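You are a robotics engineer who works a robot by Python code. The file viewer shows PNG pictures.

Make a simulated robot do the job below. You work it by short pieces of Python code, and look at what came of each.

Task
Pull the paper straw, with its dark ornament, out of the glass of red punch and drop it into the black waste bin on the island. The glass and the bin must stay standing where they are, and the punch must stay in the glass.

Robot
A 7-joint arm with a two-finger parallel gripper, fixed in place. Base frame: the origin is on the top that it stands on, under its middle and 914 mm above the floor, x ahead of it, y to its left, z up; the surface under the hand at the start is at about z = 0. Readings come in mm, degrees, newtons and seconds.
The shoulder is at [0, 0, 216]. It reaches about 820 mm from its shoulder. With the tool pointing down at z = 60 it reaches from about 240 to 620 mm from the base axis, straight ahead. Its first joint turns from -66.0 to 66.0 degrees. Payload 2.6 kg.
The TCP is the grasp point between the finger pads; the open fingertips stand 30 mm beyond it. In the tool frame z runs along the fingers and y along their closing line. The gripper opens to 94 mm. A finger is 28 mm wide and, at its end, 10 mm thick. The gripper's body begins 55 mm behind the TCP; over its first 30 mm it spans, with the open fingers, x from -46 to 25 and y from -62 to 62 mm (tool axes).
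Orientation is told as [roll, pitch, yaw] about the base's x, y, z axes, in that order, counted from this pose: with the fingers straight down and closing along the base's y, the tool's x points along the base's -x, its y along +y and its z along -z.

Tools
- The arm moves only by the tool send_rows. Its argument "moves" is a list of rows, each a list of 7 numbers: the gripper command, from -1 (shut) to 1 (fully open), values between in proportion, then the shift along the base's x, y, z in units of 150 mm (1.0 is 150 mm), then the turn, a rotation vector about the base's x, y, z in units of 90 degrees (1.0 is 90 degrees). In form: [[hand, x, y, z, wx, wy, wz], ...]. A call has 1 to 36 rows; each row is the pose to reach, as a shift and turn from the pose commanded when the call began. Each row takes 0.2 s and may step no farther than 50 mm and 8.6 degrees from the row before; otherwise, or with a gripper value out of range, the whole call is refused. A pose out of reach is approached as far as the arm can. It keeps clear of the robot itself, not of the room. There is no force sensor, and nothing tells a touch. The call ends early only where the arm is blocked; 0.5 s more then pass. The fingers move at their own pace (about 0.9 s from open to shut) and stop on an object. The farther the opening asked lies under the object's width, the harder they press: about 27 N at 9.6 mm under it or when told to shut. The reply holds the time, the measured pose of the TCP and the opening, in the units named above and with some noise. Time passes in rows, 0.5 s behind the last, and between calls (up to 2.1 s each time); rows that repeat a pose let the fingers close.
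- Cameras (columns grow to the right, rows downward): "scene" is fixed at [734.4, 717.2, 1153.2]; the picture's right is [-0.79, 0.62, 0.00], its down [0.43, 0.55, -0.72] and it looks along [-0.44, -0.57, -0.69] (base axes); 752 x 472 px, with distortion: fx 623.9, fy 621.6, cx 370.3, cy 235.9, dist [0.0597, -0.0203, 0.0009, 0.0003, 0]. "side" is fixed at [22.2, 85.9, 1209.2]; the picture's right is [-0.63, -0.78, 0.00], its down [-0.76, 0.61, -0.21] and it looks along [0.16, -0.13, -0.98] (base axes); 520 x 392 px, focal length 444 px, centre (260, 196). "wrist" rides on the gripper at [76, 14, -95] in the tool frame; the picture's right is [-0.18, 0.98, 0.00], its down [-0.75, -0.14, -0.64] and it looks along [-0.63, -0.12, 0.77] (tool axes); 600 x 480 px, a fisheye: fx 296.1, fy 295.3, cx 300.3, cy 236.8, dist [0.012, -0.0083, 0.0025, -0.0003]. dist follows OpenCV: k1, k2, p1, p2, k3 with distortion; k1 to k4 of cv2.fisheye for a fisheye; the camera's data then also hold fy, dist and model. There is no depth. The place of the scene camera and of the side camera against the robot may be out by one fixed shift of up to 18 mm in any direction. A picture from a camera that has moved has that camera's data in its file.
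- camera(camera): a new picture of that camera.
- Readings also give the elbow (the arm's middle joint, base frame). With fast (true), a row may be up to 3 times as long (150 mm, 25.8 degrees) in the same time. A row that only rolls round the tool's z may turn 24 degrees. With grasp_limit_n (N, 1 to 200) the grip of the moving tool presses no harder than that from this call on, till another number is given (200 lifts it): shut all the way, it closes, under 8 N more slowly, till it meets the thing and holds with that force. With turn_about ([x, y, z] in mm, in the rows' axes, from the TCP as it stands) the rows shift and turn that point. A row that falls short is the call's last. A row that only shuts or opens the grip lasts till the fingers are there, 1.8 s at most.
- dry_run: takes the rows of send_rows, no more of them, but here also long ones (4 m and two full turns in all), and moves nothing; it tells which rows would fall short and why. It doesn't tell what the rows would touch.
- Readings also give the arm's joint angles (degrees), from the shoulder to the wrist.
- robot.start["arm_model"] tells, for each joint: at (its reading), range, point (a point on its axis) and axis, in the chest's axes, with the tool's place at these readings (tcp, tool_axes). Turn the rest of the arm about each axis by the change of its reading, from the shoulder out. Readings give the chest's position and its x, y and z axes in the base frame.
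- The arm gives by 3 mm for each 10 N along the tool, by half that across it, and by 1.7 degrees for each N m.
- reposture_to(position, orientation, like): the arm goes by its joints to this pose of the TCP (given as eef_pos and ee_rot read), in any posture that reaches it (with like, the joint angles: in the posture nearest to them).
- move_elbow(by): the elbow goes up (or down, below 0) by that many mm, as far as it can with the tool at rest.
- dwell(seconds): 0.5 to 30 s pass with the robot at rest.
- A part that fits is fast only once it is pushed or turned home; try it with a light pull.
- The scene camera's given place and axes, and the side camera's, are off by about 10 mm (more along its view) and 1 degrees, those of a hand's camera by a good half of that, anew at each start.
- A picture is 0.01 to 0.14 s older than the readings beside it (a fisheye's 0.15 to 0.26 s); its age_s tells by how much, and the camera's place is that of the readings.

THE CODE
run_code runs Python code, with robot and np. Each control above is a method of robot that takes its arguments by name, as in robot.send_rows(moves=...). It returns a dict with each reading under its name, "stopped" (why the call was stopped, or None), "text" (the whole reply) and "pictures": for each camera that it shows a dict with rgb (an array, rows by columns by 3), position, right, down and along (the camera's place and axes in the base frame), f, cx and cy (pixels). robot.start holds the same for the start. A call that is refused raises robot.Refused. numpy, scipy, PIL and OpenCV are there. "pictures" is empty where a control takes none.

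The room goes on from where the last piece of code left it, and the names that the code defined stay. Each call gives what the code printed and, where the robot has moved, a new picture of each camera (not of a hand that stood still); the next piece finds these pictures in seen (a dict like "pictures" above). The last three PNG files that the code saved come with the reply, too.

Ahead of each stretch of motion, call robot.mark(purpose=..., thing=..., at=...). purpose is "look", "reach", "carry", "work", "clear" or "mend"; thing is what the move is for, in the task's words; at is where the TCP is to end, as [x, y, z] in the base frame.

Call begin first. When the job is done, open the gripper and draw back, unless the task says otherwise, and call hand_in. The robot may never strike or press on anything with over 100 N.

Request:
begin()

```text
The code runs in /workdir/runs/start0.
time_s: 0.0
eef_pos: [279.1, -96.1, 460.7]
ee_rot: [0.0, 0.0, -0.1]
grip_width: 94.0
joint angles: [19.0, -2.4, -0.1, 72.0, -56.2, 143.0, -75.3]
elbow: [14.3, -5.4, 527.0]
chest position: [1.2, 0.7, 216.9]
chest axes: [[1.0, 0.0004, 0.0], [-0.0004, 1.0, 0.0], [0.0, 0.0, 1.0]]
at 0 s; pictures: scene, wrist, side
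```

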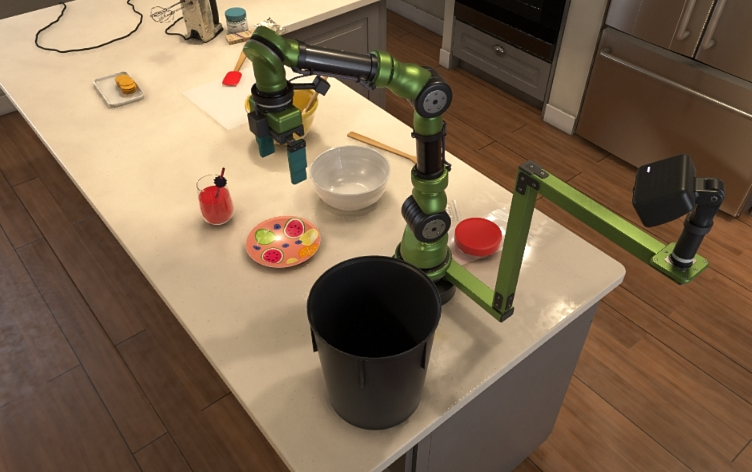

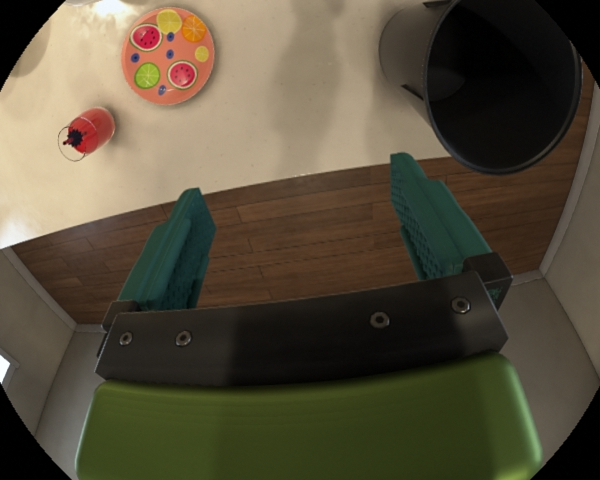

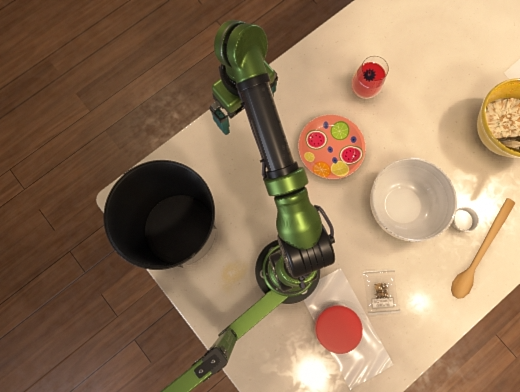

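```python
from PIL import Image
import cv2, json
S=robot.start
for k,v in S.items():
    if k!='pictures': print(k, v)
for n,p in S['pictures'].items():
    print(n,{k:v for k,v in p.items() if k!='rgb'})
def crop(p,x0,y0,x1,y1,s,name):
    im=Image.fromarray(p['rgb'][y0:y1,x0:x1]).resize(((x1-x0)*s,(y1-y0)*s),Image.BICUBIC); im.save(name)
P=S['pictures']
crop(P['scene'],180,155,260,235,10,'a.png')
crop(P['side'],335,40,405,110,10,'b.png')
crop(P['wrist'],45,95,125,175,10,'c.png')
```

```text
stopped None
text time_s: 0.0
eef_pos: [279.1, -96.1, 460.7]
ee_rot: [0.0, 0.0, -0.1]
grip_width: 94.0
joint angles: [19.0, -2.4, -0.1, 72.0, -56.2, 143.0, -75.3]
elbow: [14.3, -5.4, 527.0]
chest position: [1.2, 0.7, 216.9]
chest axes: [[1.0, 0.0004, 0.0], [-0.0004, 1.0, 0.0], [0.0, 0.0, 1.0]]
time_s 0.0
eef_pos [279.1, -96.1, 460.7]
ee_rot [0.0, 0.0, -0.1]
grip_width 94.0
joint angles [19.0, -2.4, -0.1, 72.0, -56.2, 143.0, -75.3]
elbow [14.3, -5.4, 527.0]
chest position [1.2, 0.7, 216.9]
chest axes [[1.0, 0.0004, 0.0], [-0.0004, 1.0, 0.0], [0.0, 0.0, 1.0]]
arm_model {'at': [19.0, -2.42, -0.09, 72.03, -56.19, 142.96, -75.3], 'range': [[-64.0, 64.0], [-84.0, 118.0], [-147.0, 147.0], [2.0, 147.0], [-164.0, 164.0], [-164.0, 164.0], [-172.0, 172.0]], 'point': [[0.0, 0.0, -116.0], [0.0, 0.0, 0.0], [-3.7, 1.3, 92.9], [13.8, -4.8, 310.9], [92.6, -32.1, 371.5], [279.3, -96.7, 445.0], [279.3, -96.7, 380.0]], 'axis': [[0.0, 0.0, -1.0], [0.3256, 0.9455, 0.0], [-0.04, 0.0138, 0.9991], [0.3272, 0.945, 0.0001], [0.8857, -0.3067, 0.3485], [0.8376, 0.2199, -0.5], [0.0002, 0.0001, -1.0]], 'slides': [False, False, False, False, False, False, False], 'tcp': [279.3, -96.7, 245.0], 'tool_axes': [[-1.0, -0.0003, -0.0002], [-0.0003, 1.0, 0.0001], [0.0002, 0.0001, -1.0]]}
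scene {'position': array([ 734.4,  717.2, 1153.2]), 'right': array([-0.7882,  0.6154,  0.    ]), 'down': array([ 0.4266,  0.5465, -0.7207]), 'along': array([-0.4435, -0.5681, -0.6933]), 'f': 623.9, 'cx': 370.3, 'cy': 235.9, 'fy': 621.6, 'dist': array([ 0.0597, -0.0203,  0.0009,  0.0003,  0.    ]), 'model': 'radial', 'age_s': 0.115}
wrist {'position': array([204.1, -81.8, 556.5]), 'right': array([ 0.1837,  0.9829, -0.0012]), 'down': array([ 0.7531, -0.14  ,  0.6429]), 'along': array([ 0.6317, -0.119 , -0.766 ]), 'f': 296.1, 'cx': 300.3, 'cy': 236.8, 'fy': 295.3, 'dist': array([ 0.012 , -0.0083,  0.0025, -0.0003]), 'model': 'fisheye', 'age_s': 0.239}
side {'position': array([  22.2,   85.9, 1209.2]), 'right': array([-0.6275, -0.7786,  0.    ]), 'down': array([-0.7613,  0.6135, -0.2099]), 'along': array([ 0.1634, -0.1317, -0.9777]), 'f': 443.5, 'cx': 260.0, 'cy': 196.0, 'age_s': 0.103}
at 0 s; pictures: a.png, b.png, c.png
```

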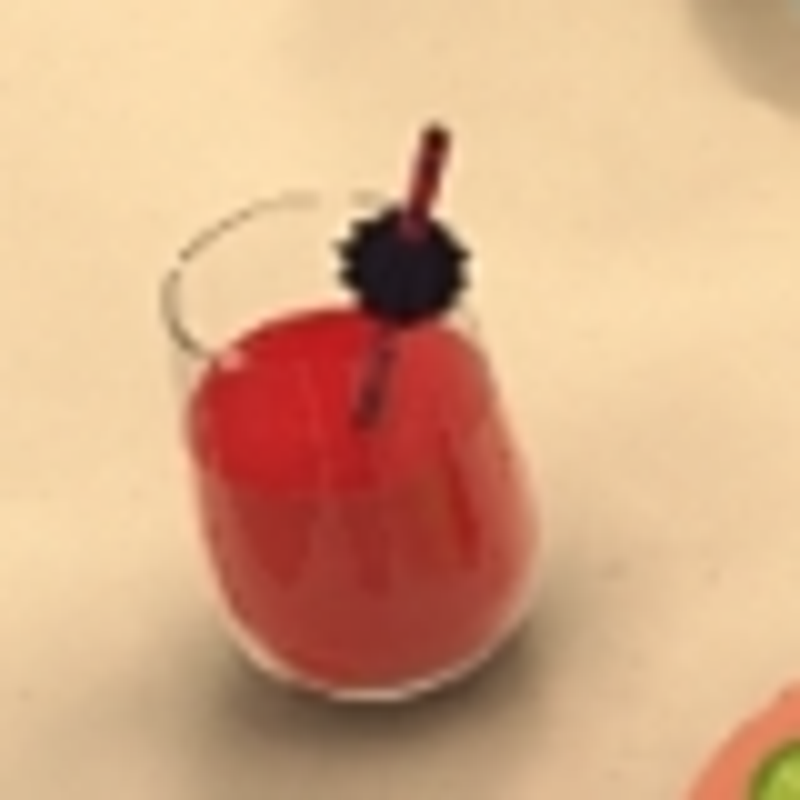

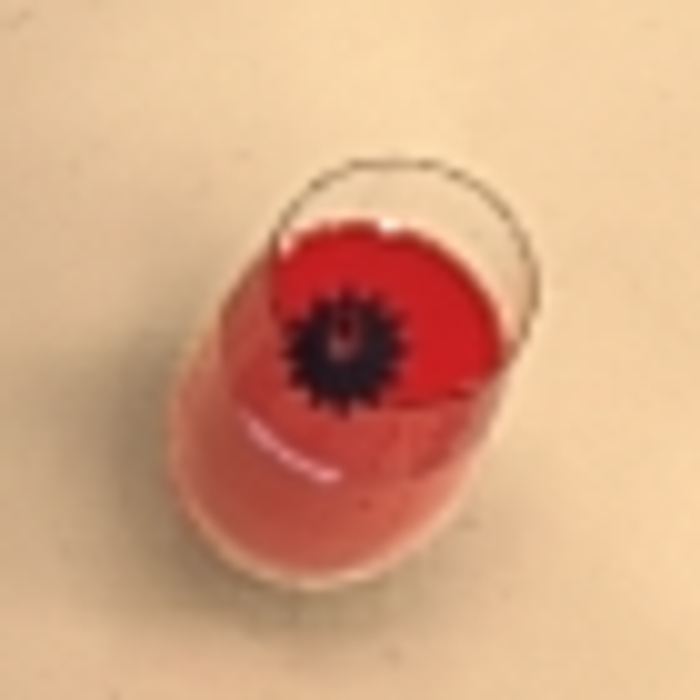

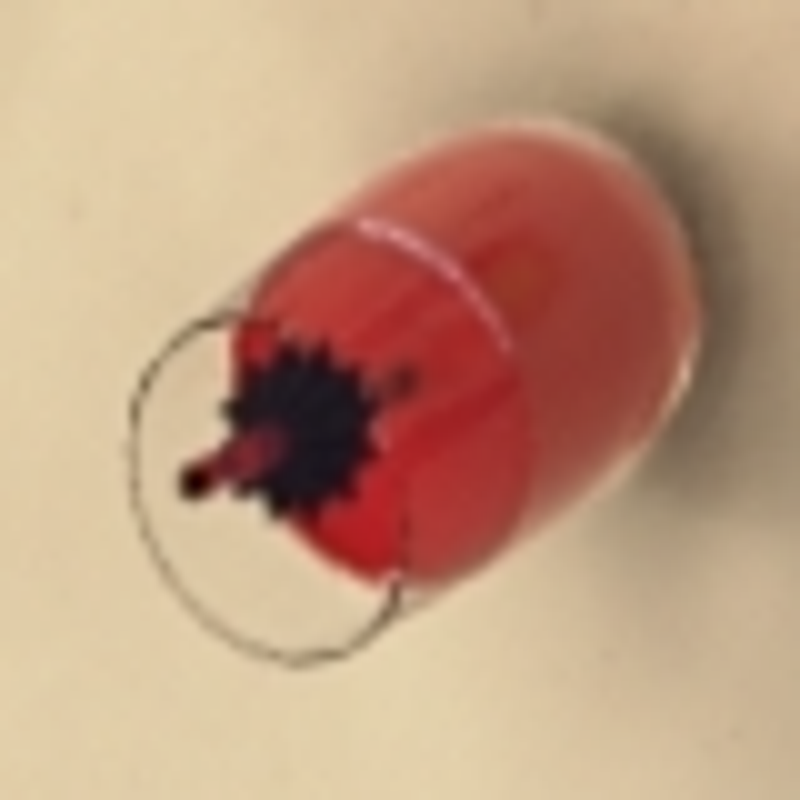

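```python
def ray(p,u,v):
    K=np.array([[p['f'],0,p['cx']],[0,p.get('fy',p['f']),p['cy']],[0,0,1.]])
    pt=np.array([[[u,v]]],float)
    if p.get('model')=='fisheye': x,y=cv2.fisheye.undistortPoints(pt,K,np.array(p['dist']))[0,0]
    elif 'dist' in p: x,y=cv2.undistortPoints(pt,K,np.array(p['dist']))[0,0]
    else: x,y=(u-p['cx'])/p['f'],(v-p['cy'])/p['f']
    d=x*p['right']+y*p['down']+p['along']
    return np.array(p['position']),d/np.linalg.norm(d)
def proj(p,X):
    X=np.atleast_2d(X).astype(float)-p['position']
    c=np.stack([X@p['right'],X@p['down'],X@p['along']],1)
    K=np.array([[p['f'],0,p['cx']],[0,p.get('fy',p['f']),p['cy']],[0,0,1.]])
    if p.get('model')=='fisheye': return cv2.fisheye.projectPoints(c[None],np.zeros(3),np.zeros(3),K,np.array(p['dist']))[0].reshape(-1,2)
    return cv2.projectPoints(c,np.zeros(3),np.zeros(3),K,np.array(p.get('dist',np.zeros(5))))[0].reshape(-1,2)
def tri(rs):
    A=np.zeros((3,3));b=np.zeros(3)
    for o,d in rs:
        M=np.eye(3)-np.outer(d,d);A+=M;b+=M@o
    X=np.linalg.solve(A,b)
    return X,[round(float(np.linalg.norm(np.cross(X-o,d))),1) for o,d in rs]
def onz(r,z):
    o,d=r; return o+d*(z-o[2])/d[2]
np.set_printoptions(precision=1,suppress=True)
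sc=lambda X,Y:ray(P['scene'],180+X/10-.5,155+Y/10-.5)
sd=lambda X,Y:ray(P['side'],335+X/10-.5,40+Y/10-.5)
wr=lambda X,Y:ray(P['wrist'],45+X/10-.5,95+Y/10-.5)
for n,a,b,c in [('top',(436,135),(347,325),(195,482)),('orn',(403,268),(345,352),(303,428)),('rim',(318,285),(405,283),(268,487))]:
    print(n,tri([sc(*a),sd(*b),wr(*c)]),tri([sc(*a),sd(*b)]),tri([sc(*a),wr(*c)]),tri([sd(*b),wr(*c)]))
print('surf',tri([sc(366,422),wr(405,380)]))
crop(P['scene'],290,240,460,440,5,'a.png')
crop(P['side'],90,145,230,285,6,'b.png')
crop(P['wrist'],370,0,600,190,4,'c.png')
```

```text
top (array([ 258.3, -461.3,  205. ]), [11.8, 8.8, 15.4]) (array([ 266.7, -455.5,  213.8]), [6.0, 6.0]) (array([ 248.9, -504.5,  170.9]), [7.8, 7.8]) (array([ 249.6, -439.1,  227.1]), [9.6, 9.6])
orn (array([ 265. , -484.1,  153. ]), [11.6, 9.3, 16.0]) (array([ 273.8, -477.8,  161.7]), [5.7, 5.7]) (array([ 255.5, -527.6,  116.6]), [7.8, 7.8]) (array([ 254.9, -457.1,  183. ]), [9.9, 9.9])
rim (array([ 274.8, -522.3,  128.8]), [10.2, 9.6, 15.9]) (array([ 283.5, -515.3,  137.7]), [4.6, 4.6]) (array([ 265.5, -567.2,   91.8]), [6.3, 6.3]) (array([ 264.7, -494.7,  159.5]), [10.3, 10.3])
surf (array([ 263.5, -558.4,   48.7]), [6.7, 6.7])
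at 0 s; pictures: a.png, b.png, c.png
```

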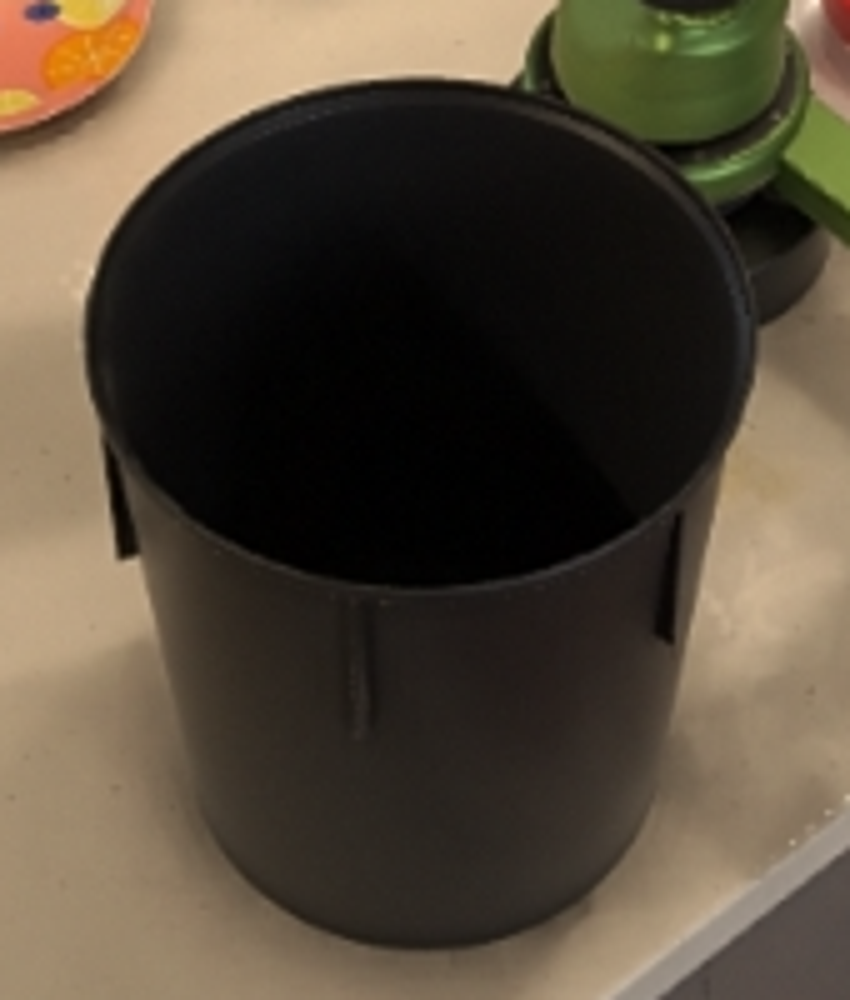

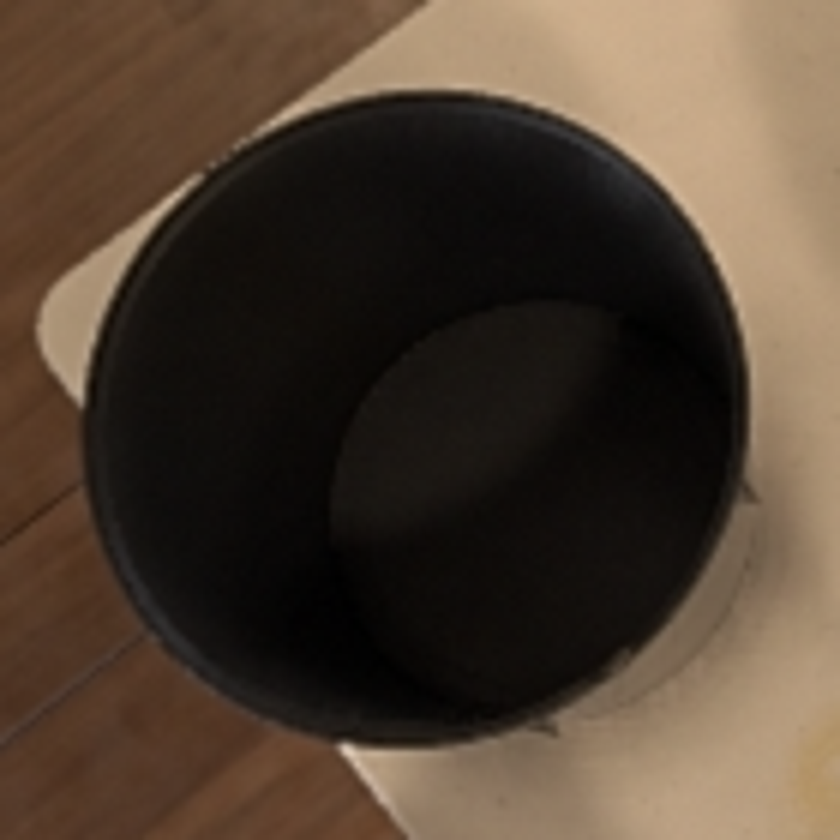

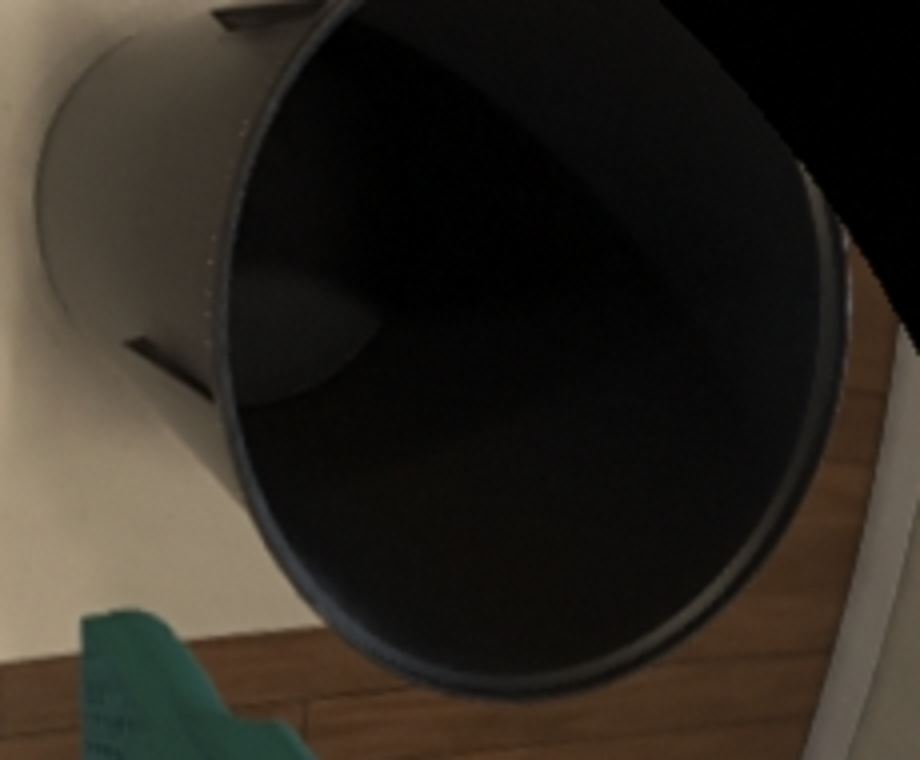

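```python
crop(P['scene'],240,205,330,275,10,'a.png')
crop(P['side'],292,108,372,188,10,'b.png')
crop(P['wrist'],115,0,225,110,8,'c.png')
```

```text
at 0 s; pictures: a.png, b.png, c.png
```

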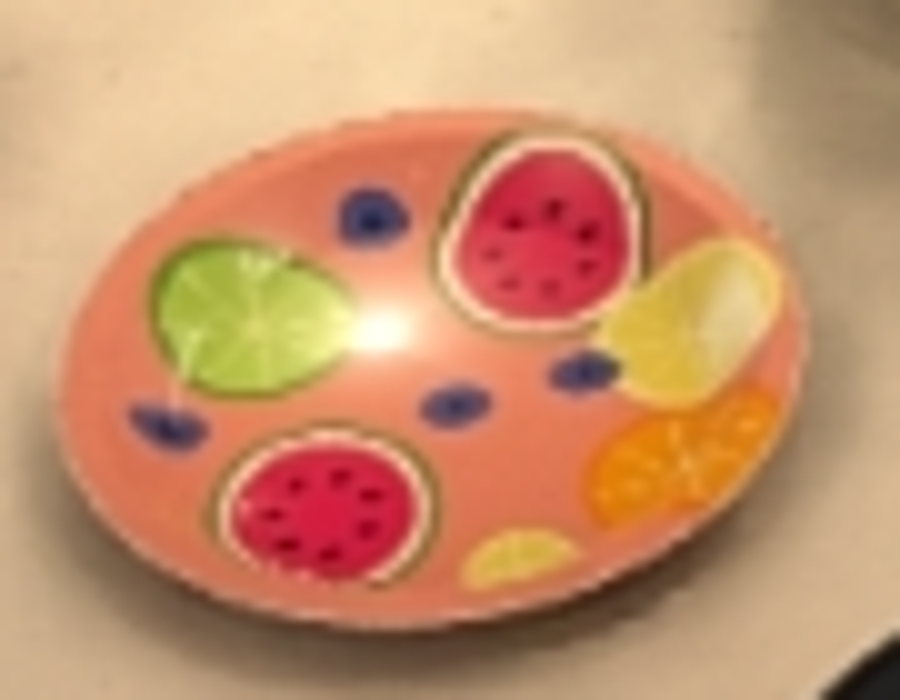

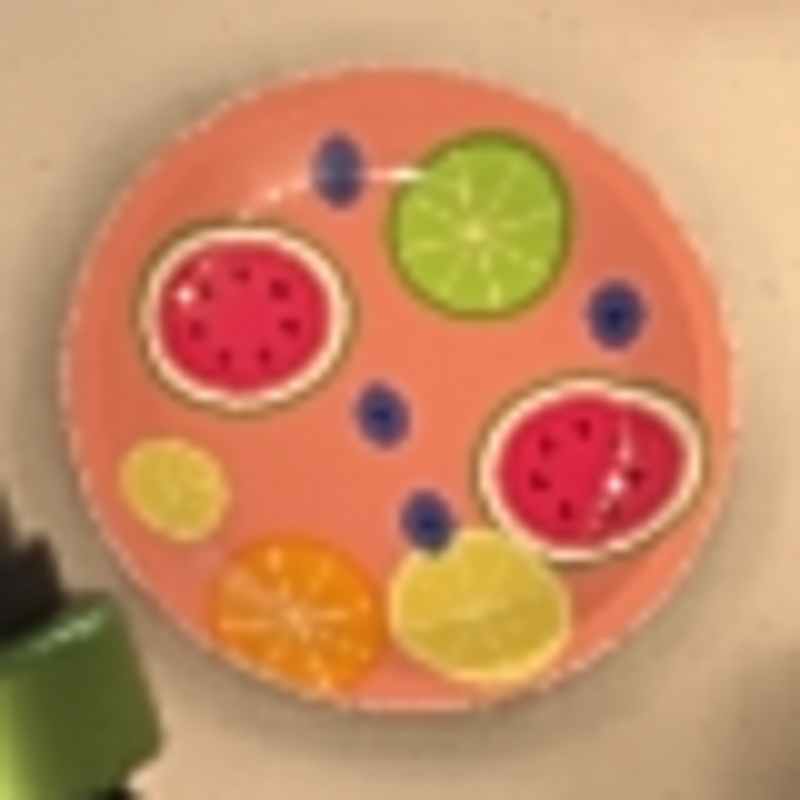

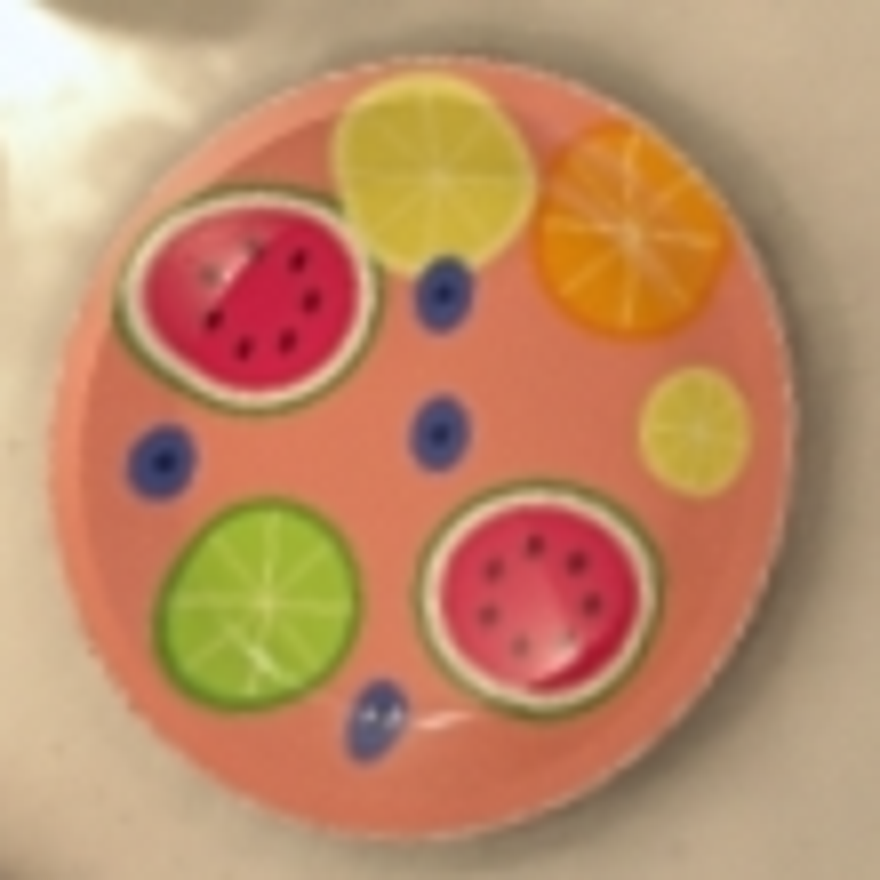

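```python
from PIL import ImageDraw
def overlay(p,x0,y0,x1,y1,s,name,pts=[],lines=[]):
    im=Image.fromarray(p['rgb'][y0:y1,x0:x1]).resize(((x1-x0)*s,(y1-y0)*s),Image.BICUBIC)
    d=ImageDraw.Draw(im)
    for X in pts:
        u,v=(proj(p,X)[0]+.5-[x0,y0])*s
        d.ellipse([u-3,v-3,u+3,v+3],outline=(0,255,255))
    for L in lines:
        uv=(proj(p,np.array(L))+.5-[x0,y0])*s
        d.line([tuple(q) for q in uv],fill=(0,255,255),width=1)
    im.save(name)
def circ(c,r,n=60):
    t=np.linspace(0,2*np.pi,n); return np.array(c)+r*np.stack([np.cos(t),np.sin(t),0*t],1)
T=np.array(S['eef_pos'])
tips=[T+[a,b,-30] for a in(-7,7) for b in (-57,-47,47,57)]
overlay(P['scene'],235,70,335,195,8,'a.png',tips)
overlay(P['side'],195,60,265,145,10,'b.png',tips)
overlay(P['side'],235,215,345,325,8,'c.png',[[0,0,0],[0,0,216]],[circ([0,0,0],70)])
```

```text
at 0 s; pictures: a.png, b.png, c.png
```

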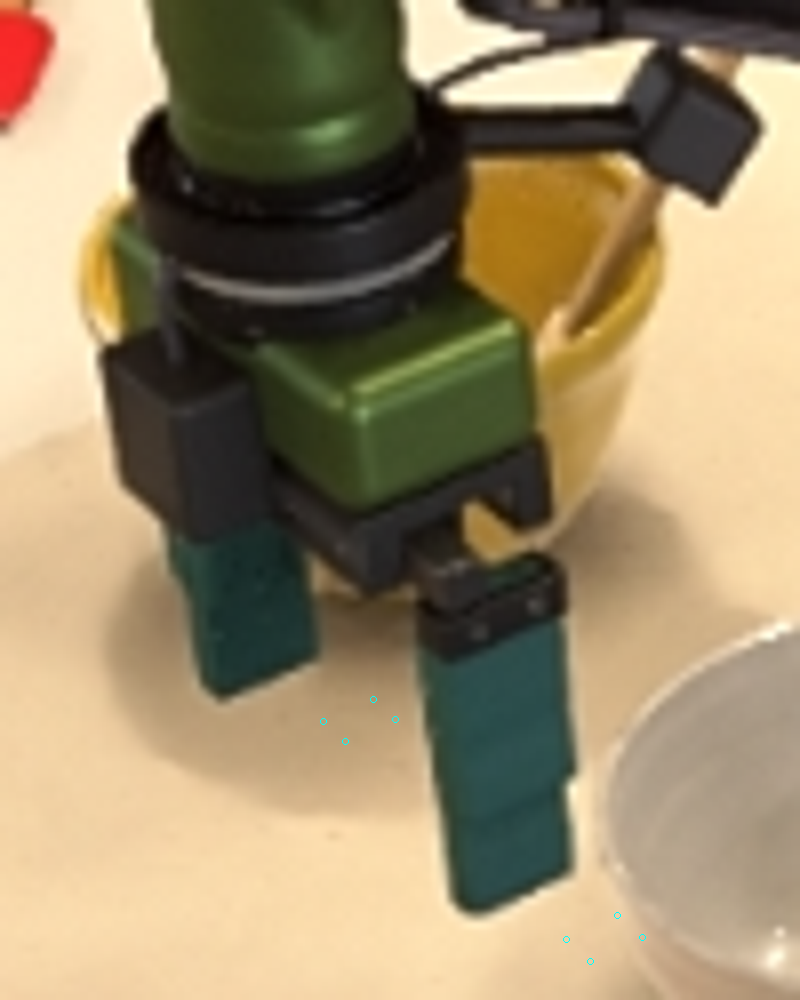

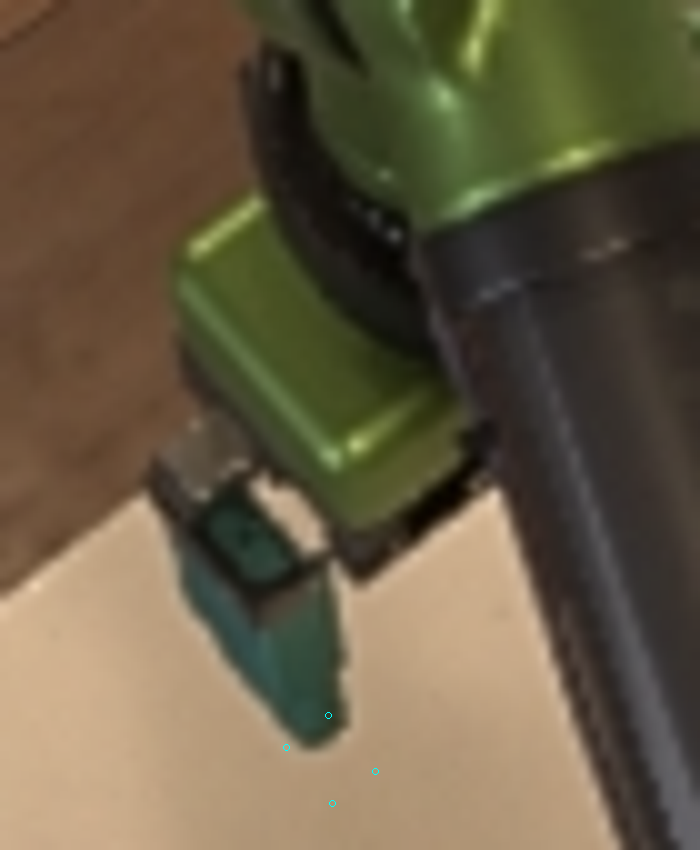

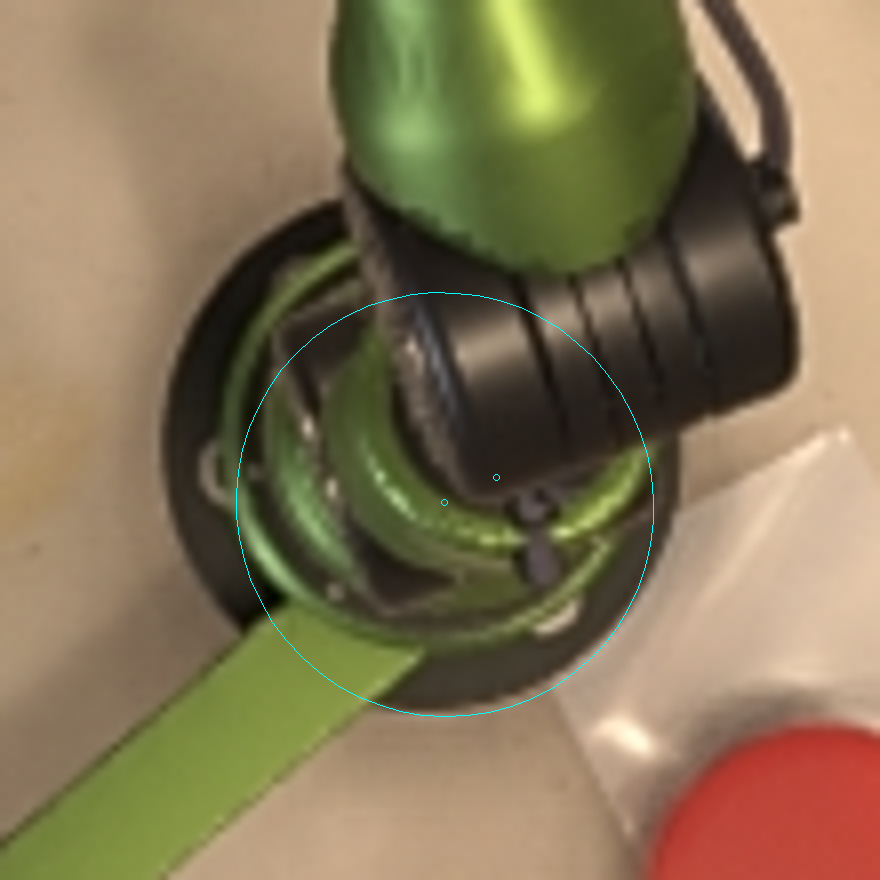

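```python
from scipy.optimize import least_squares
from scipy.spatial.transform import Rotation as Rot
def cv(o,s): return lambda X,Y:(o[0]+X/s-.5,o[1]+Y/s-.5)
a1,b1,c1=cv((240,205),10),cv((292,108),10),cv((115,0),8)
a0,b0,c0=cv((180,155),10),cv((335,40),10),cv((45,95),10)
feats={}
for n,a,b,c in [('b0',(455,405),(382,414),(440,433)),('b1',(585,372),(428,521),(444,293)),('b2',(371,219),(615,315),(164,461)),('b3',(168,428),(338,171),(378,720)),('lime',(255,328),(477,233),(265,602)),('or',(688,465),(296,616),(629,235)),('lem',(520,558),(175,490),(697,432))]:
    feats[n]={'scene':a1(*a),'side':b1(*b),'wrist':c1(*c)}
for n,a,b,c in [('top',(436,135),(347,325),(195,482)),('orn',(403,268),(345,352),(303,428)),('rim',(318,285),(405,283),(268,487))]:
    feats[n]={'scene':a0(*a),'side':b0(*b),'wrist':c0(*c)}
feats['surf']={'scene':a0(366,422),'wrist':c0(405,380)}
a2,b2,c2=cv((290,240),5),cv((90,145),6),cv((370,0),4)
binrim={'scene':[a2(*q) for q in [(84,340),(410,76),(760,340),(420,603),(180,165),(660,155),(200,540),(650,535)]],
 'side':[b2(*q) for q in [(82,440),(430,89),(750,400),(410,749),(210,170),(650,170),(170,660)]],
 'wrist':[c2(*q) for q in [(214,320),(530,702),(848,290),(260,120),(300,600),(760,570)]]}
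binbot={'scene':[a2(*q) for q in [(425,950),(250,875),(600,875)]],'wrist':[c2(*q) for q in [(36,190),(70,85),(55,290)]]}
a3=cv((235,70),8); b3=cv((195,60),10); b4=cv((235,215),8)
known=[('scene',a3(517,897),T+[0,57,-30],1.),('scene',a3(266,681),T+[0,-47,-30],1.),('side',b4(421,450),np.array([0,0,10.]),1.),('side',b3(305,745),T+[-14,55,-30],1.5)]
def adj(p,v):
    q=dict(p);R=Rot.from_rotvec(np.radians(v[3:6])).as_matrix()
    q['position']=p['position']+v[:3]
    for k in('right','down','along'): q[k]=R@p[k]
    return q
names=list(feats)
X0=np.array([tri([ray(P[c],*uv) for c,uv in feats[n].items()])[0] for n in names])
def unpack(x):
    C={c:adj(P[c],x[6*i:6*i+6]) for i,c in enumerate(['scene','side','wrist'])}
    return C,x[18:23],x[23:].reshape(-1,3)
def res(x):
    C,B,X=unpack(x);r=[]
    r+=list(x[0:3]/12)+list(x[3:6]/.8)+list(x[6:9]/12)+list(x[9:12]/.8)+list(x[12:15]/4)+list(x[15:18]/.45)
    for n,Xi in zip(names,X):
        for c,uv in feats[n].items(): r+=list((proj(C[c],Xi)[0]-uv)/(.4 if n!='rim' else .8))
        if n in('b0','b1'): r.append((Xi[2]-4)/3)
    for c,uv,Xk,s in known: r+=list((proj(C[c],Xk)[0]-uv)/s)
    for c,L in binrim.items():
        for uv in L: r.append((np.linalg.norm(onz(ray(C[c],*uv),B[2])[:2]-B[:2])-B[3])/1.5)
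    for c,L in binbot.items():
        for uv in L: r.append((np.linalg.norm(onz(ray(C[c],*uv),1)[:2]-B[:2])-B[4])/2)
    return np.array(r)
x0=np.r_[np.zeros(18),[280,220,280,110,85],X0.ravel()]
o=least_squares(res,x0)
C,B,X=unpack(o.x)
print(o.cost,o.x[:18].reshape(3,6),'bin',B)
cov=np.linalg.inv(o.jac.T@o.jac); sg=np.sqrt(np.diag(cov))
for i,(n,Xi) in enumerate(zip(names,X)): print(n,Xi,sg[23+3*i:26+3*i])
print(res(o.x))
F=dict(zip(names,X))
```

```text
14.879872426246282 [[-18.9  -4.8 -23.4  -0.2  -0.6  -0.9]
 [-12.    2.6  -0.9   0.1   0.3  -0.4]
 [ -1.8   2.2  -0.3   0.8  -0.3   0.3]] bin [269.2 155.  269.  119.7  96. ]
b0 [ 184.4 -312.3    2.7] [2.3 2.5 2.3]
b1 [ 152.  -301.3    2.8] [2.3 2.5 2.3]
b2 [ 164.2 -382.5    4.8] [2.5 3.  3.2]
b3 [ 246.7 -349.7    4.9] [2.4 2.9 3. ]
lime [ 208.2 -370.1    1.2] [2.5 3.  3.1]
or [ 154.1 -253.4    7.3] [2.1 2.5 3. ]
lem [ 204.4 -250.9    8.2] [2.1 2.5 2.9]
top [ 244.9 -455.2  194.8] [2.6 3.3 2.7]
orn [ 251.5 -478.   142.6] [2.7 3.4 2.9]
rim [ 261.2 -515.2  119.5] [3.  4.6 4.3]
surf [ 259.4 -508.7   76.9] [2.9 4.2 3.7]
[-1.6 -0.4 -2.  -0.2 -0.7 -1.1 -1.   0.2 -0.1  0.2  0.4 -0.5 -0.5  0.6
 -0.1  1.8 -0.6  0.6  0.2 -0.3 -0.  -0.   0.1  0.2 -0.4 -0.  -0.3 -0.
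  0.3  0.1  0.2 -0.4  0.3  0.1  0.   0.  -0.1  0.3 -0.1 -0.1  0.1  0.2
  0.1  0.1  0.3 -0.   0.3 -0.2  0.2  0.2 -1.1 -0.2  0.3  0.1  0.4 -0.6
  0.5  0.3 -0.3 -0.7 -0.2 -0.2  0.1  0.5 -0.2  0.1 -0.5  0.1  0.4  0.3
  0.1  0.1 -0.2  0.3 -0.4 -0.2 -0.2  0.3 -0.1 -0.1 -0.5 -0.5  0.4 -0.4
  0.6  0.6  0.4  0.3  0.2 -0.6  0.8 -0.1  0.2  1.2  0.   0.2 -1.3 -0.2
  0.4  0.4 -0.5  0.2 -0.1 -0.4 -0.3  0.7  0.5 -0.2 -0.3 -0.1 -1.   0.4
  0.2  0.3 -0.4 -0.7 -0.   0.7  0.3]
at 0 s; pictures: none, as the robot has not moved
```

```python
R0=np.diag([-1.,1,-1])
cmd={'p':np.array([279.3,-96.7,461.]),'R':R0.copy(),'g':1.}
def row(p,R,g):
    w=Rot.from_matrix(R@cmd['R'].T).as_rotvec()/(np.pi/2)
    return [float(g)]+[float(a) for a in (p-cmd['p'])/150]+[float(a) for a in w]
def slerp(Ra,Rb,s): return Rot.from_rotvec(s*Rot.from_matrix(Rb@Ra.T).as_rotvec()).as_matrix()@Ra
def ease(n):
    t=np.arange(1,n+1)/n; return t*t*(3-2*t)
def check(path):
    pp,RR=cmd['p'],cmd['R'];m=[0,0]
    for p,R,g in path:
        m=[max(m[0],np.linalg.norm(p-pp)),max(m[1],np.degrees(Rot.from_matrix(R@RR.T).magnitude()))];pp,RR=p,R
    return m
def go(path,**k):
    r=robot.send_rows(moves=[row(*q) for q in path],**k)
    cmd['p'],cmd['R'],cmd['g']=path[-1]
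    print(r['text']); return r
def frame(d):
    z=-d/np.linalg.norm(d); y=np.cross(d,[0,0,1.]); y/=np.linalg.norm(y); x=np.cross(y,z)
    return np.stack([x,y,z],1)
d=F['top']-F['orn']; d=d/np.linalg.norm(d)
d2=F['top']-F['surf']; d2/=np.linalg.norm(d2)
np.set_printoptions(precision=3,suppress=True)
d=(d+2*d2); d/=np.linalg.norm(d)
Rg=frame(d); print(d,d2,Rg,Rot.from_matrix(Rg@R0.T).as_euler('xyz',degrees=True))
pre=F['top']+70*d
def bez(pts,s):
    pts=[np.array(p,float) for p in pts]
    while len(pts)>1: pts=[a*(1-s)+b*s for a,b in zip(pts[:-1],pts[1:])]
    return pts[0]
gw=lambda w:w/47-1
path=[(bez([cmd['p'],pre+150*d+[40,0,0],pre],s),slerp(cmd['R'],Rg,s),1+(gw(40)-1)*s) for s in ease(15)]
print(check(path))
Rb=Rot.from_euler('z',10,degrees=True).as_matrix()@R0
extra=[(F['top'],Rg,-1),(F['top']+[-8,28,160],Rg,-1),(np.array([300,-200,490.]),slerp(Rg,Rb,.5),-1),(np.array([269,155,510.]),Rb,-1),(np.array([269,155,330.]),Rb,-1)]
print(robot.dry_run(moves=[row(*q) for q in path+extra])['text'])
```

```text
[-0.112  0.406  0.907] [-0.111  0.411  0.905] [[-0.242  0.964  0.112]
 [ 0.874  0.266 -0.406]
 [-0.421 -0.    -0.907]] [  0.    -24.911 -74.546]
[np.float64(41.62989967828874), np.float64(7.790515574820724)]
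would fall short: row 19 (row 19: joint 6 at its end (1 is at the shoulder); short by 67.0 mm and 8.0 degrees; another posture of the arm reaches the last pose)
at 0 s; pictures: scene, wrist, side
```

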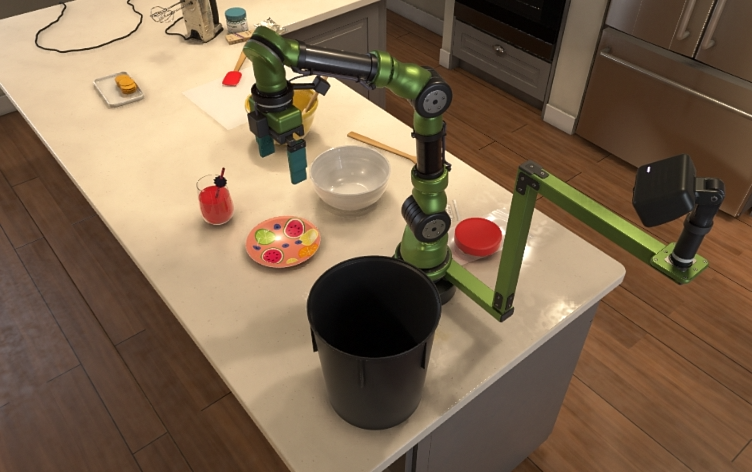

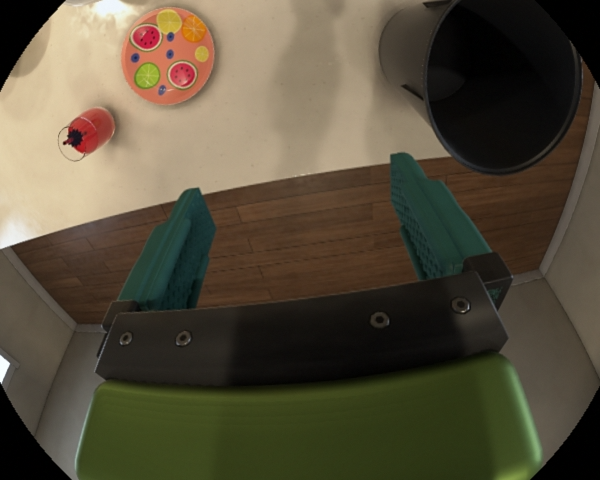

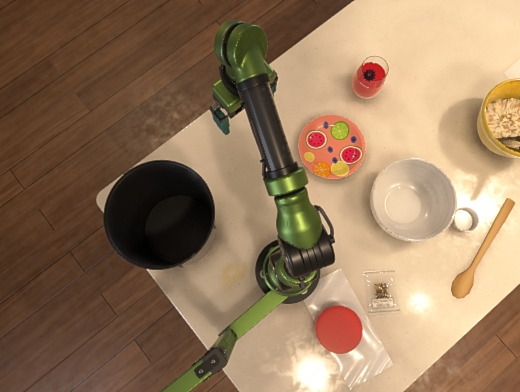

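```python
def Rz(a): return Rot.from_euler('z',a,degrees=True).as_matrix()
def ori(yaw,tilt): return Rz(yaw)@Rot.from_euler('y',-tilt,degrees=True).as_matrix()@R0
print(ori(-74.5,24.9))
for yawb in (0,15,30):
  for tl in (25,32):
    Rb=ori(yawb,tl); tipb=np.array([280,160,310.]); pb=tipb-200*Rb[:,2]
    extra=[(F['top'],Rg,-1),(F['top']+[-8,28,160],Rg,-1),(np.array([270,-230,470.]),slerp(Rg,Rb,.35),-1),(np.array([270,-50,490.]),slerp(Rg,Rb,.7),-1),(pb,Rb,-1),(np.array([262,150,340.]),ori(yawb,5),-1)]
    print(yawb,tl,pb,robot.dry_run(moves=[row(*q) for q in path+extra])['text'])
```

```text
[[-0.242  0.964  0.113]
 [ 0.874  0.267 -0.406]
 [-0.421  0.    -0.907]]
0 25 [195.476 160.    491.262] every row is in reach
0 32 [174.016 160.    479.61 ] every row is in reach
15 25 [198.356 138.124 491.262] every row is in reach
15 32 [177.627 132.569 479.61 ] every row is in reach
30 25 [206.8   117.738 491.262] every row is in reach
30 32 [188.215 107.008 479.61 ] every row is in reach
at 0 s; pictures: scene, wrist, side
```

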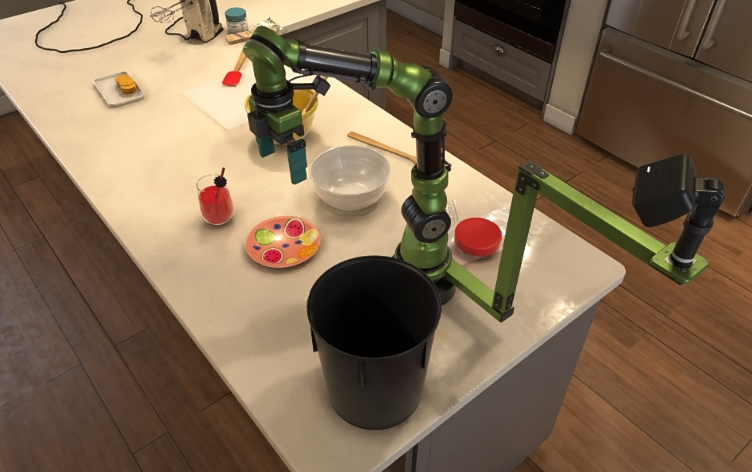

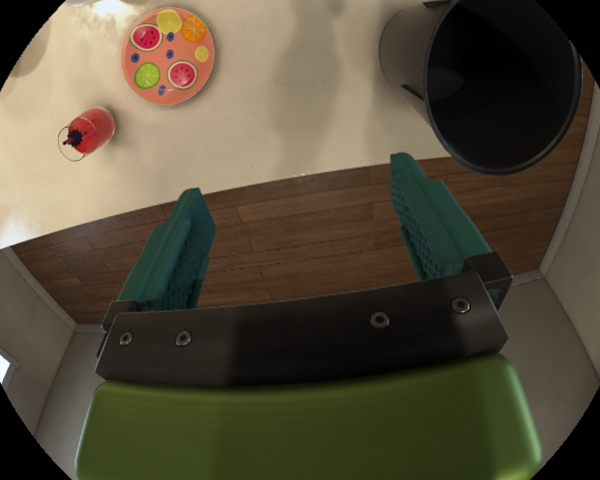

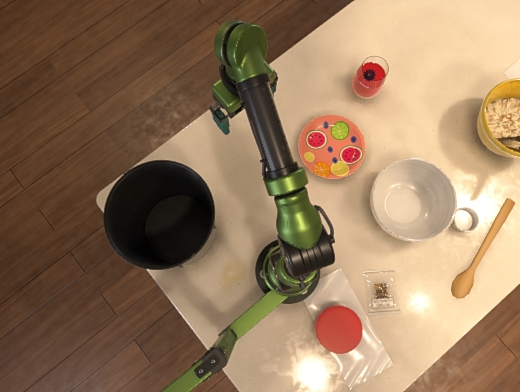

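```python
robot.mark(purpose='reach',thing='paper straw',at=[float(a) for a in F['top']])
r=go(path)
```

```text
time_s: 4.0
eef_pos: [237.7, -427.6, 258.8]
ee_rot: [0.0, -24.7, -74.3]
grip_width: 40.4
joint angles: [37.8, 15.6, -24.8, 93.5, -14.1, 56.3, -1.4]
elbow: [79.4, -75.6, 509.8]
joints allow a turn about the tool's z of: [270.0, -180.0]
chest position: [1.2, 0.7, 216.9]
chest axes: [[1.0, 0.0, 0.0], [0.0, 1.0, 0.0], [0.0, 0.0, 1.0]]
at 4 s; pictures: scene, wrist, side
```

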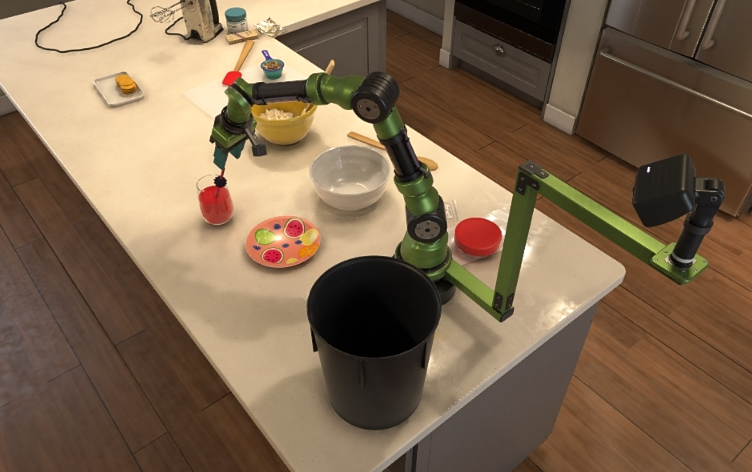

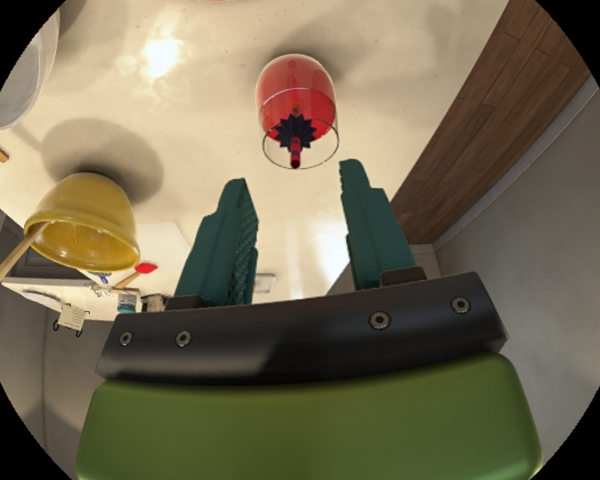

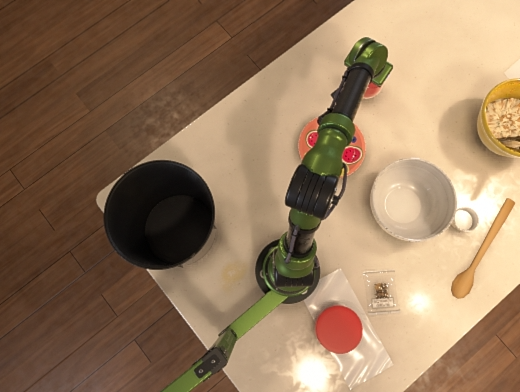

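```python
P2={k:dict(v) for k,v in seen.items()}
def wadj(p,v):
    # correction v given in base axes at the start pose -> camera frame
    M0=np.stack([P['wrist'][k] for k in('right','down','along')],1); M=np.stack([p[k] for k in('right','down','along')],1)
    Q=M@M0.T
    return adj(p,np.r_[Q@v[:3],Q@v[3:]])
W2=wadj(P2['wrist'],o.x[12:18])
T2=np.array(r['eef_pos']); R2=Rot.from_euler('xyz',r['ee_rot'],degrees=True).as_matrix()@R0
tips2=[T2+R2@[a,b,30] for a in(-14,14) for b in(-20.2,20.2)]
overlay(W2,215,40,375,200,6,'a.png',[F['top'],F['orn'],F['surf']]+tips2,[circ(F['rim'],35)])
crop(W2,250,90,350,180,10,'b.png')
S2=adj(P2['scene'],o.x[:6])
overlay(S2,185,120,275,235,8,'c.png',[F['top'],F['orn']]+tips2)
```

```text
at 4 s; pictures: a.png, b.png, c.png
```

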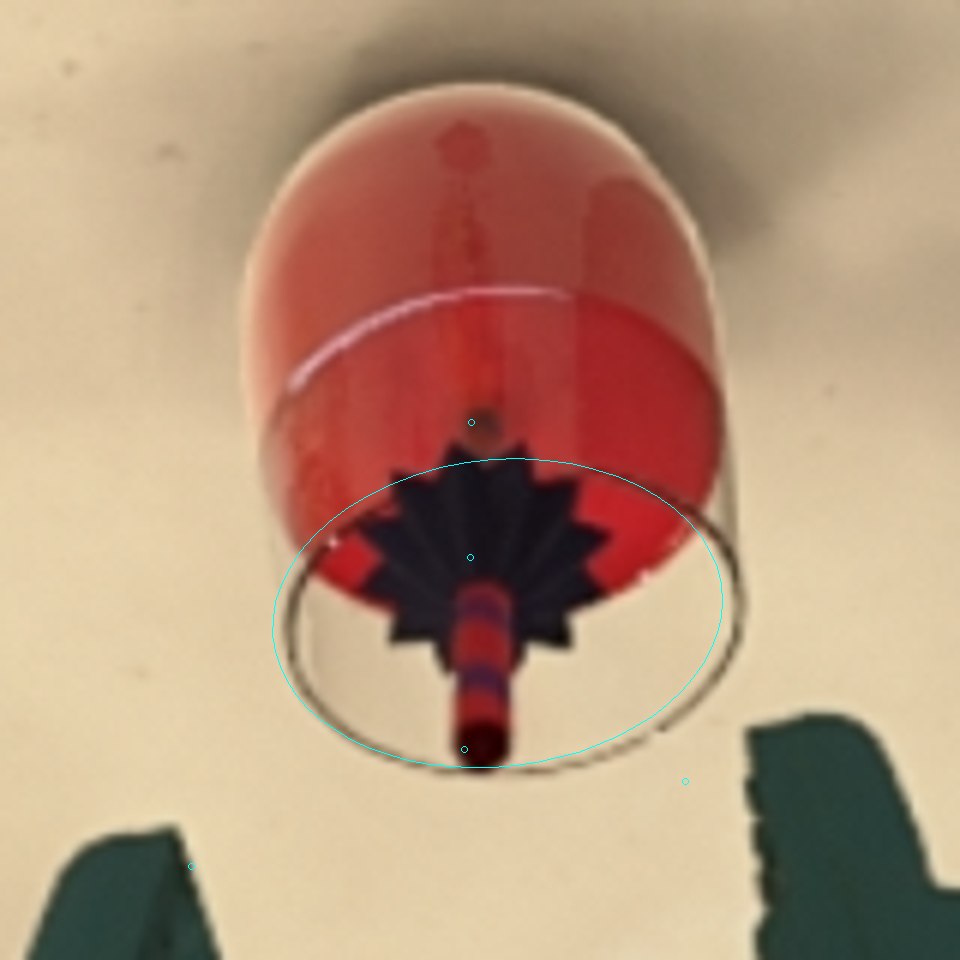

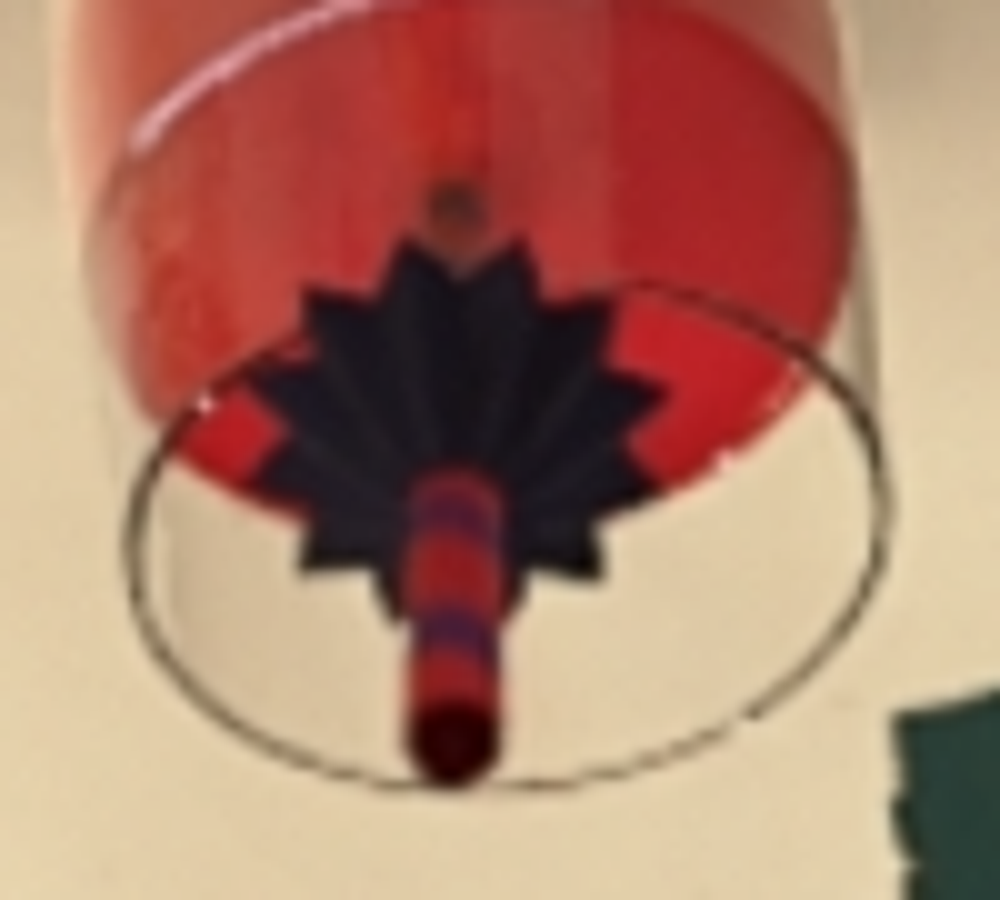

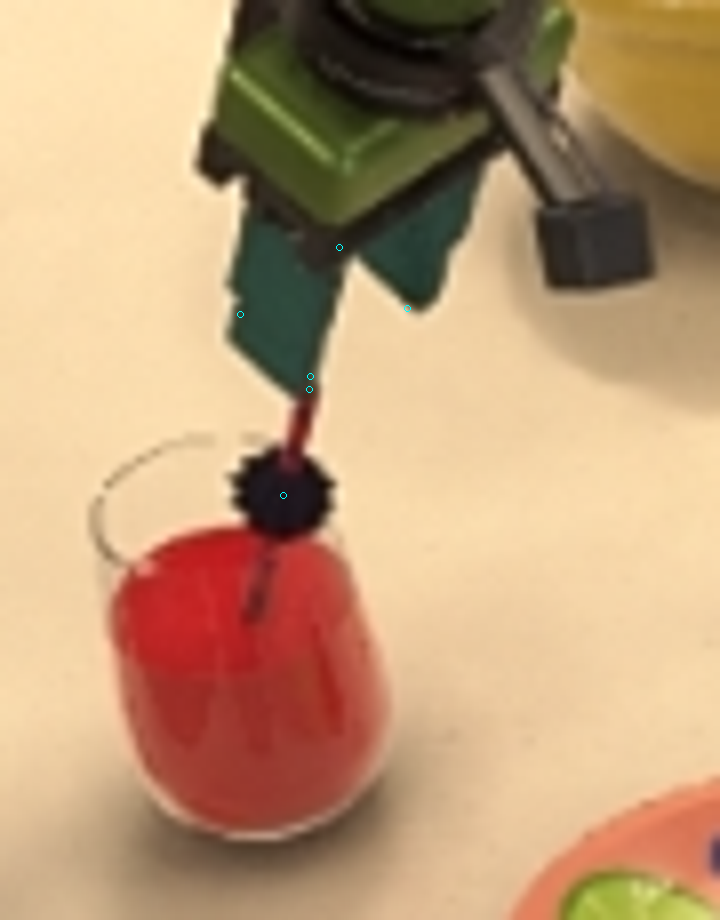

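```python
e=cv((250,90),10); e2=cv((215,40),6)
f2={'top':e(453,742),'orn':e(456,428),'surf':e(456,205),'rim':e(508,537)}
ft=[e2(177,828),e2(745,730)]
ft0=[(199,187.5),(390.5,153.8)]
def res2(x):
    r0=res(x[:-2]); C,B,X=unpack(x[:-2]); W=wadj(P2['wrist'],x[12:18]); r=[]
    for n,uv in f2.items(): r+=list((proj(W,X[names.index(n)])[0]-uv)/(1.0 if n in('top','orn') else 2))
    dy,dx=x[-2:]
    for uv,sg in zip(ft,(-1,1)): r+=list((proj(W,T2+R2@[14+dx,sg*(20.2+dy),30])[0]-uv)/1.5)
    for uv,sg in zip(ft0,(-1,1)): r+=list((proj(C['wrist'],T+R0@[14+dx,sg*(47+dy),30])[0]-uv)/1.5)
    return np.r_[r0,r,dy/2,dx/1]
o2=least_squares(res2,np.r_[o.x,0,0])
np.set_printoptions(precision=1,suppress=True)
C,B,X=unpack(o2.x[:-2]); F2=dict(zip(names,X))
print(o2.cost,o2.x[:18].reshape(3,6),o2.x[-2:],'bin',B); print(res2(o2.x)[-18:])
for n in('top','orn','surf','rim'): print(n,F2[n],'tool',R2.T@(F2[n]-T2))
W=wadj(P2['wrist'],o2.x[12:18])
# where the ornament's top meets the straw
oo,dd=ray(W,*e(455,505)); dn=F2['top']-F2['surf']; dn/=np.linalg.norm(dn)
Xo,_=tri([(oo,dd),(F2['top'],dn)]); print('free length',np.linalg.norm(Xo-F2['top']),dn*100)
```

```text
28.170800950125685 [[-17.1  -2.8 -21.4  -0.2  -0.6  -0.9]
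 [-12.8   3.4   3.1   0.1   0.3  -0.5]
 [ -1.   -0.2   2.2   1.   -0.3   0.2]] [2.3 0.1] bin [270.4 155.2 270.  120.2  96.2]
[ 0.2  0.1  0.   0.1 -0.2 -0.  -0.3  0.3  1.5  1.8 -1.1  2.1 -1.9 -1.7
  0.7 -1.8  1.1  0.1]
top [ 245.1 -457.5  195.1] tool [-1.4 -0.9 70.7]
orn [ 251.8 -480.3  142.7] tool [ -1.   -0.7 128.3]
surf [ 259.7 -510.6   77.2] tool [ -2.1  -1.3 200.9]
rim [ 261.7 -517.4  119.5] tool [-26.2  -1.2 165.4]
free length 42.259629195661105 [-11.2  40.8  90.6]
at 4 s; pictures: none, as the robot has not moved
```

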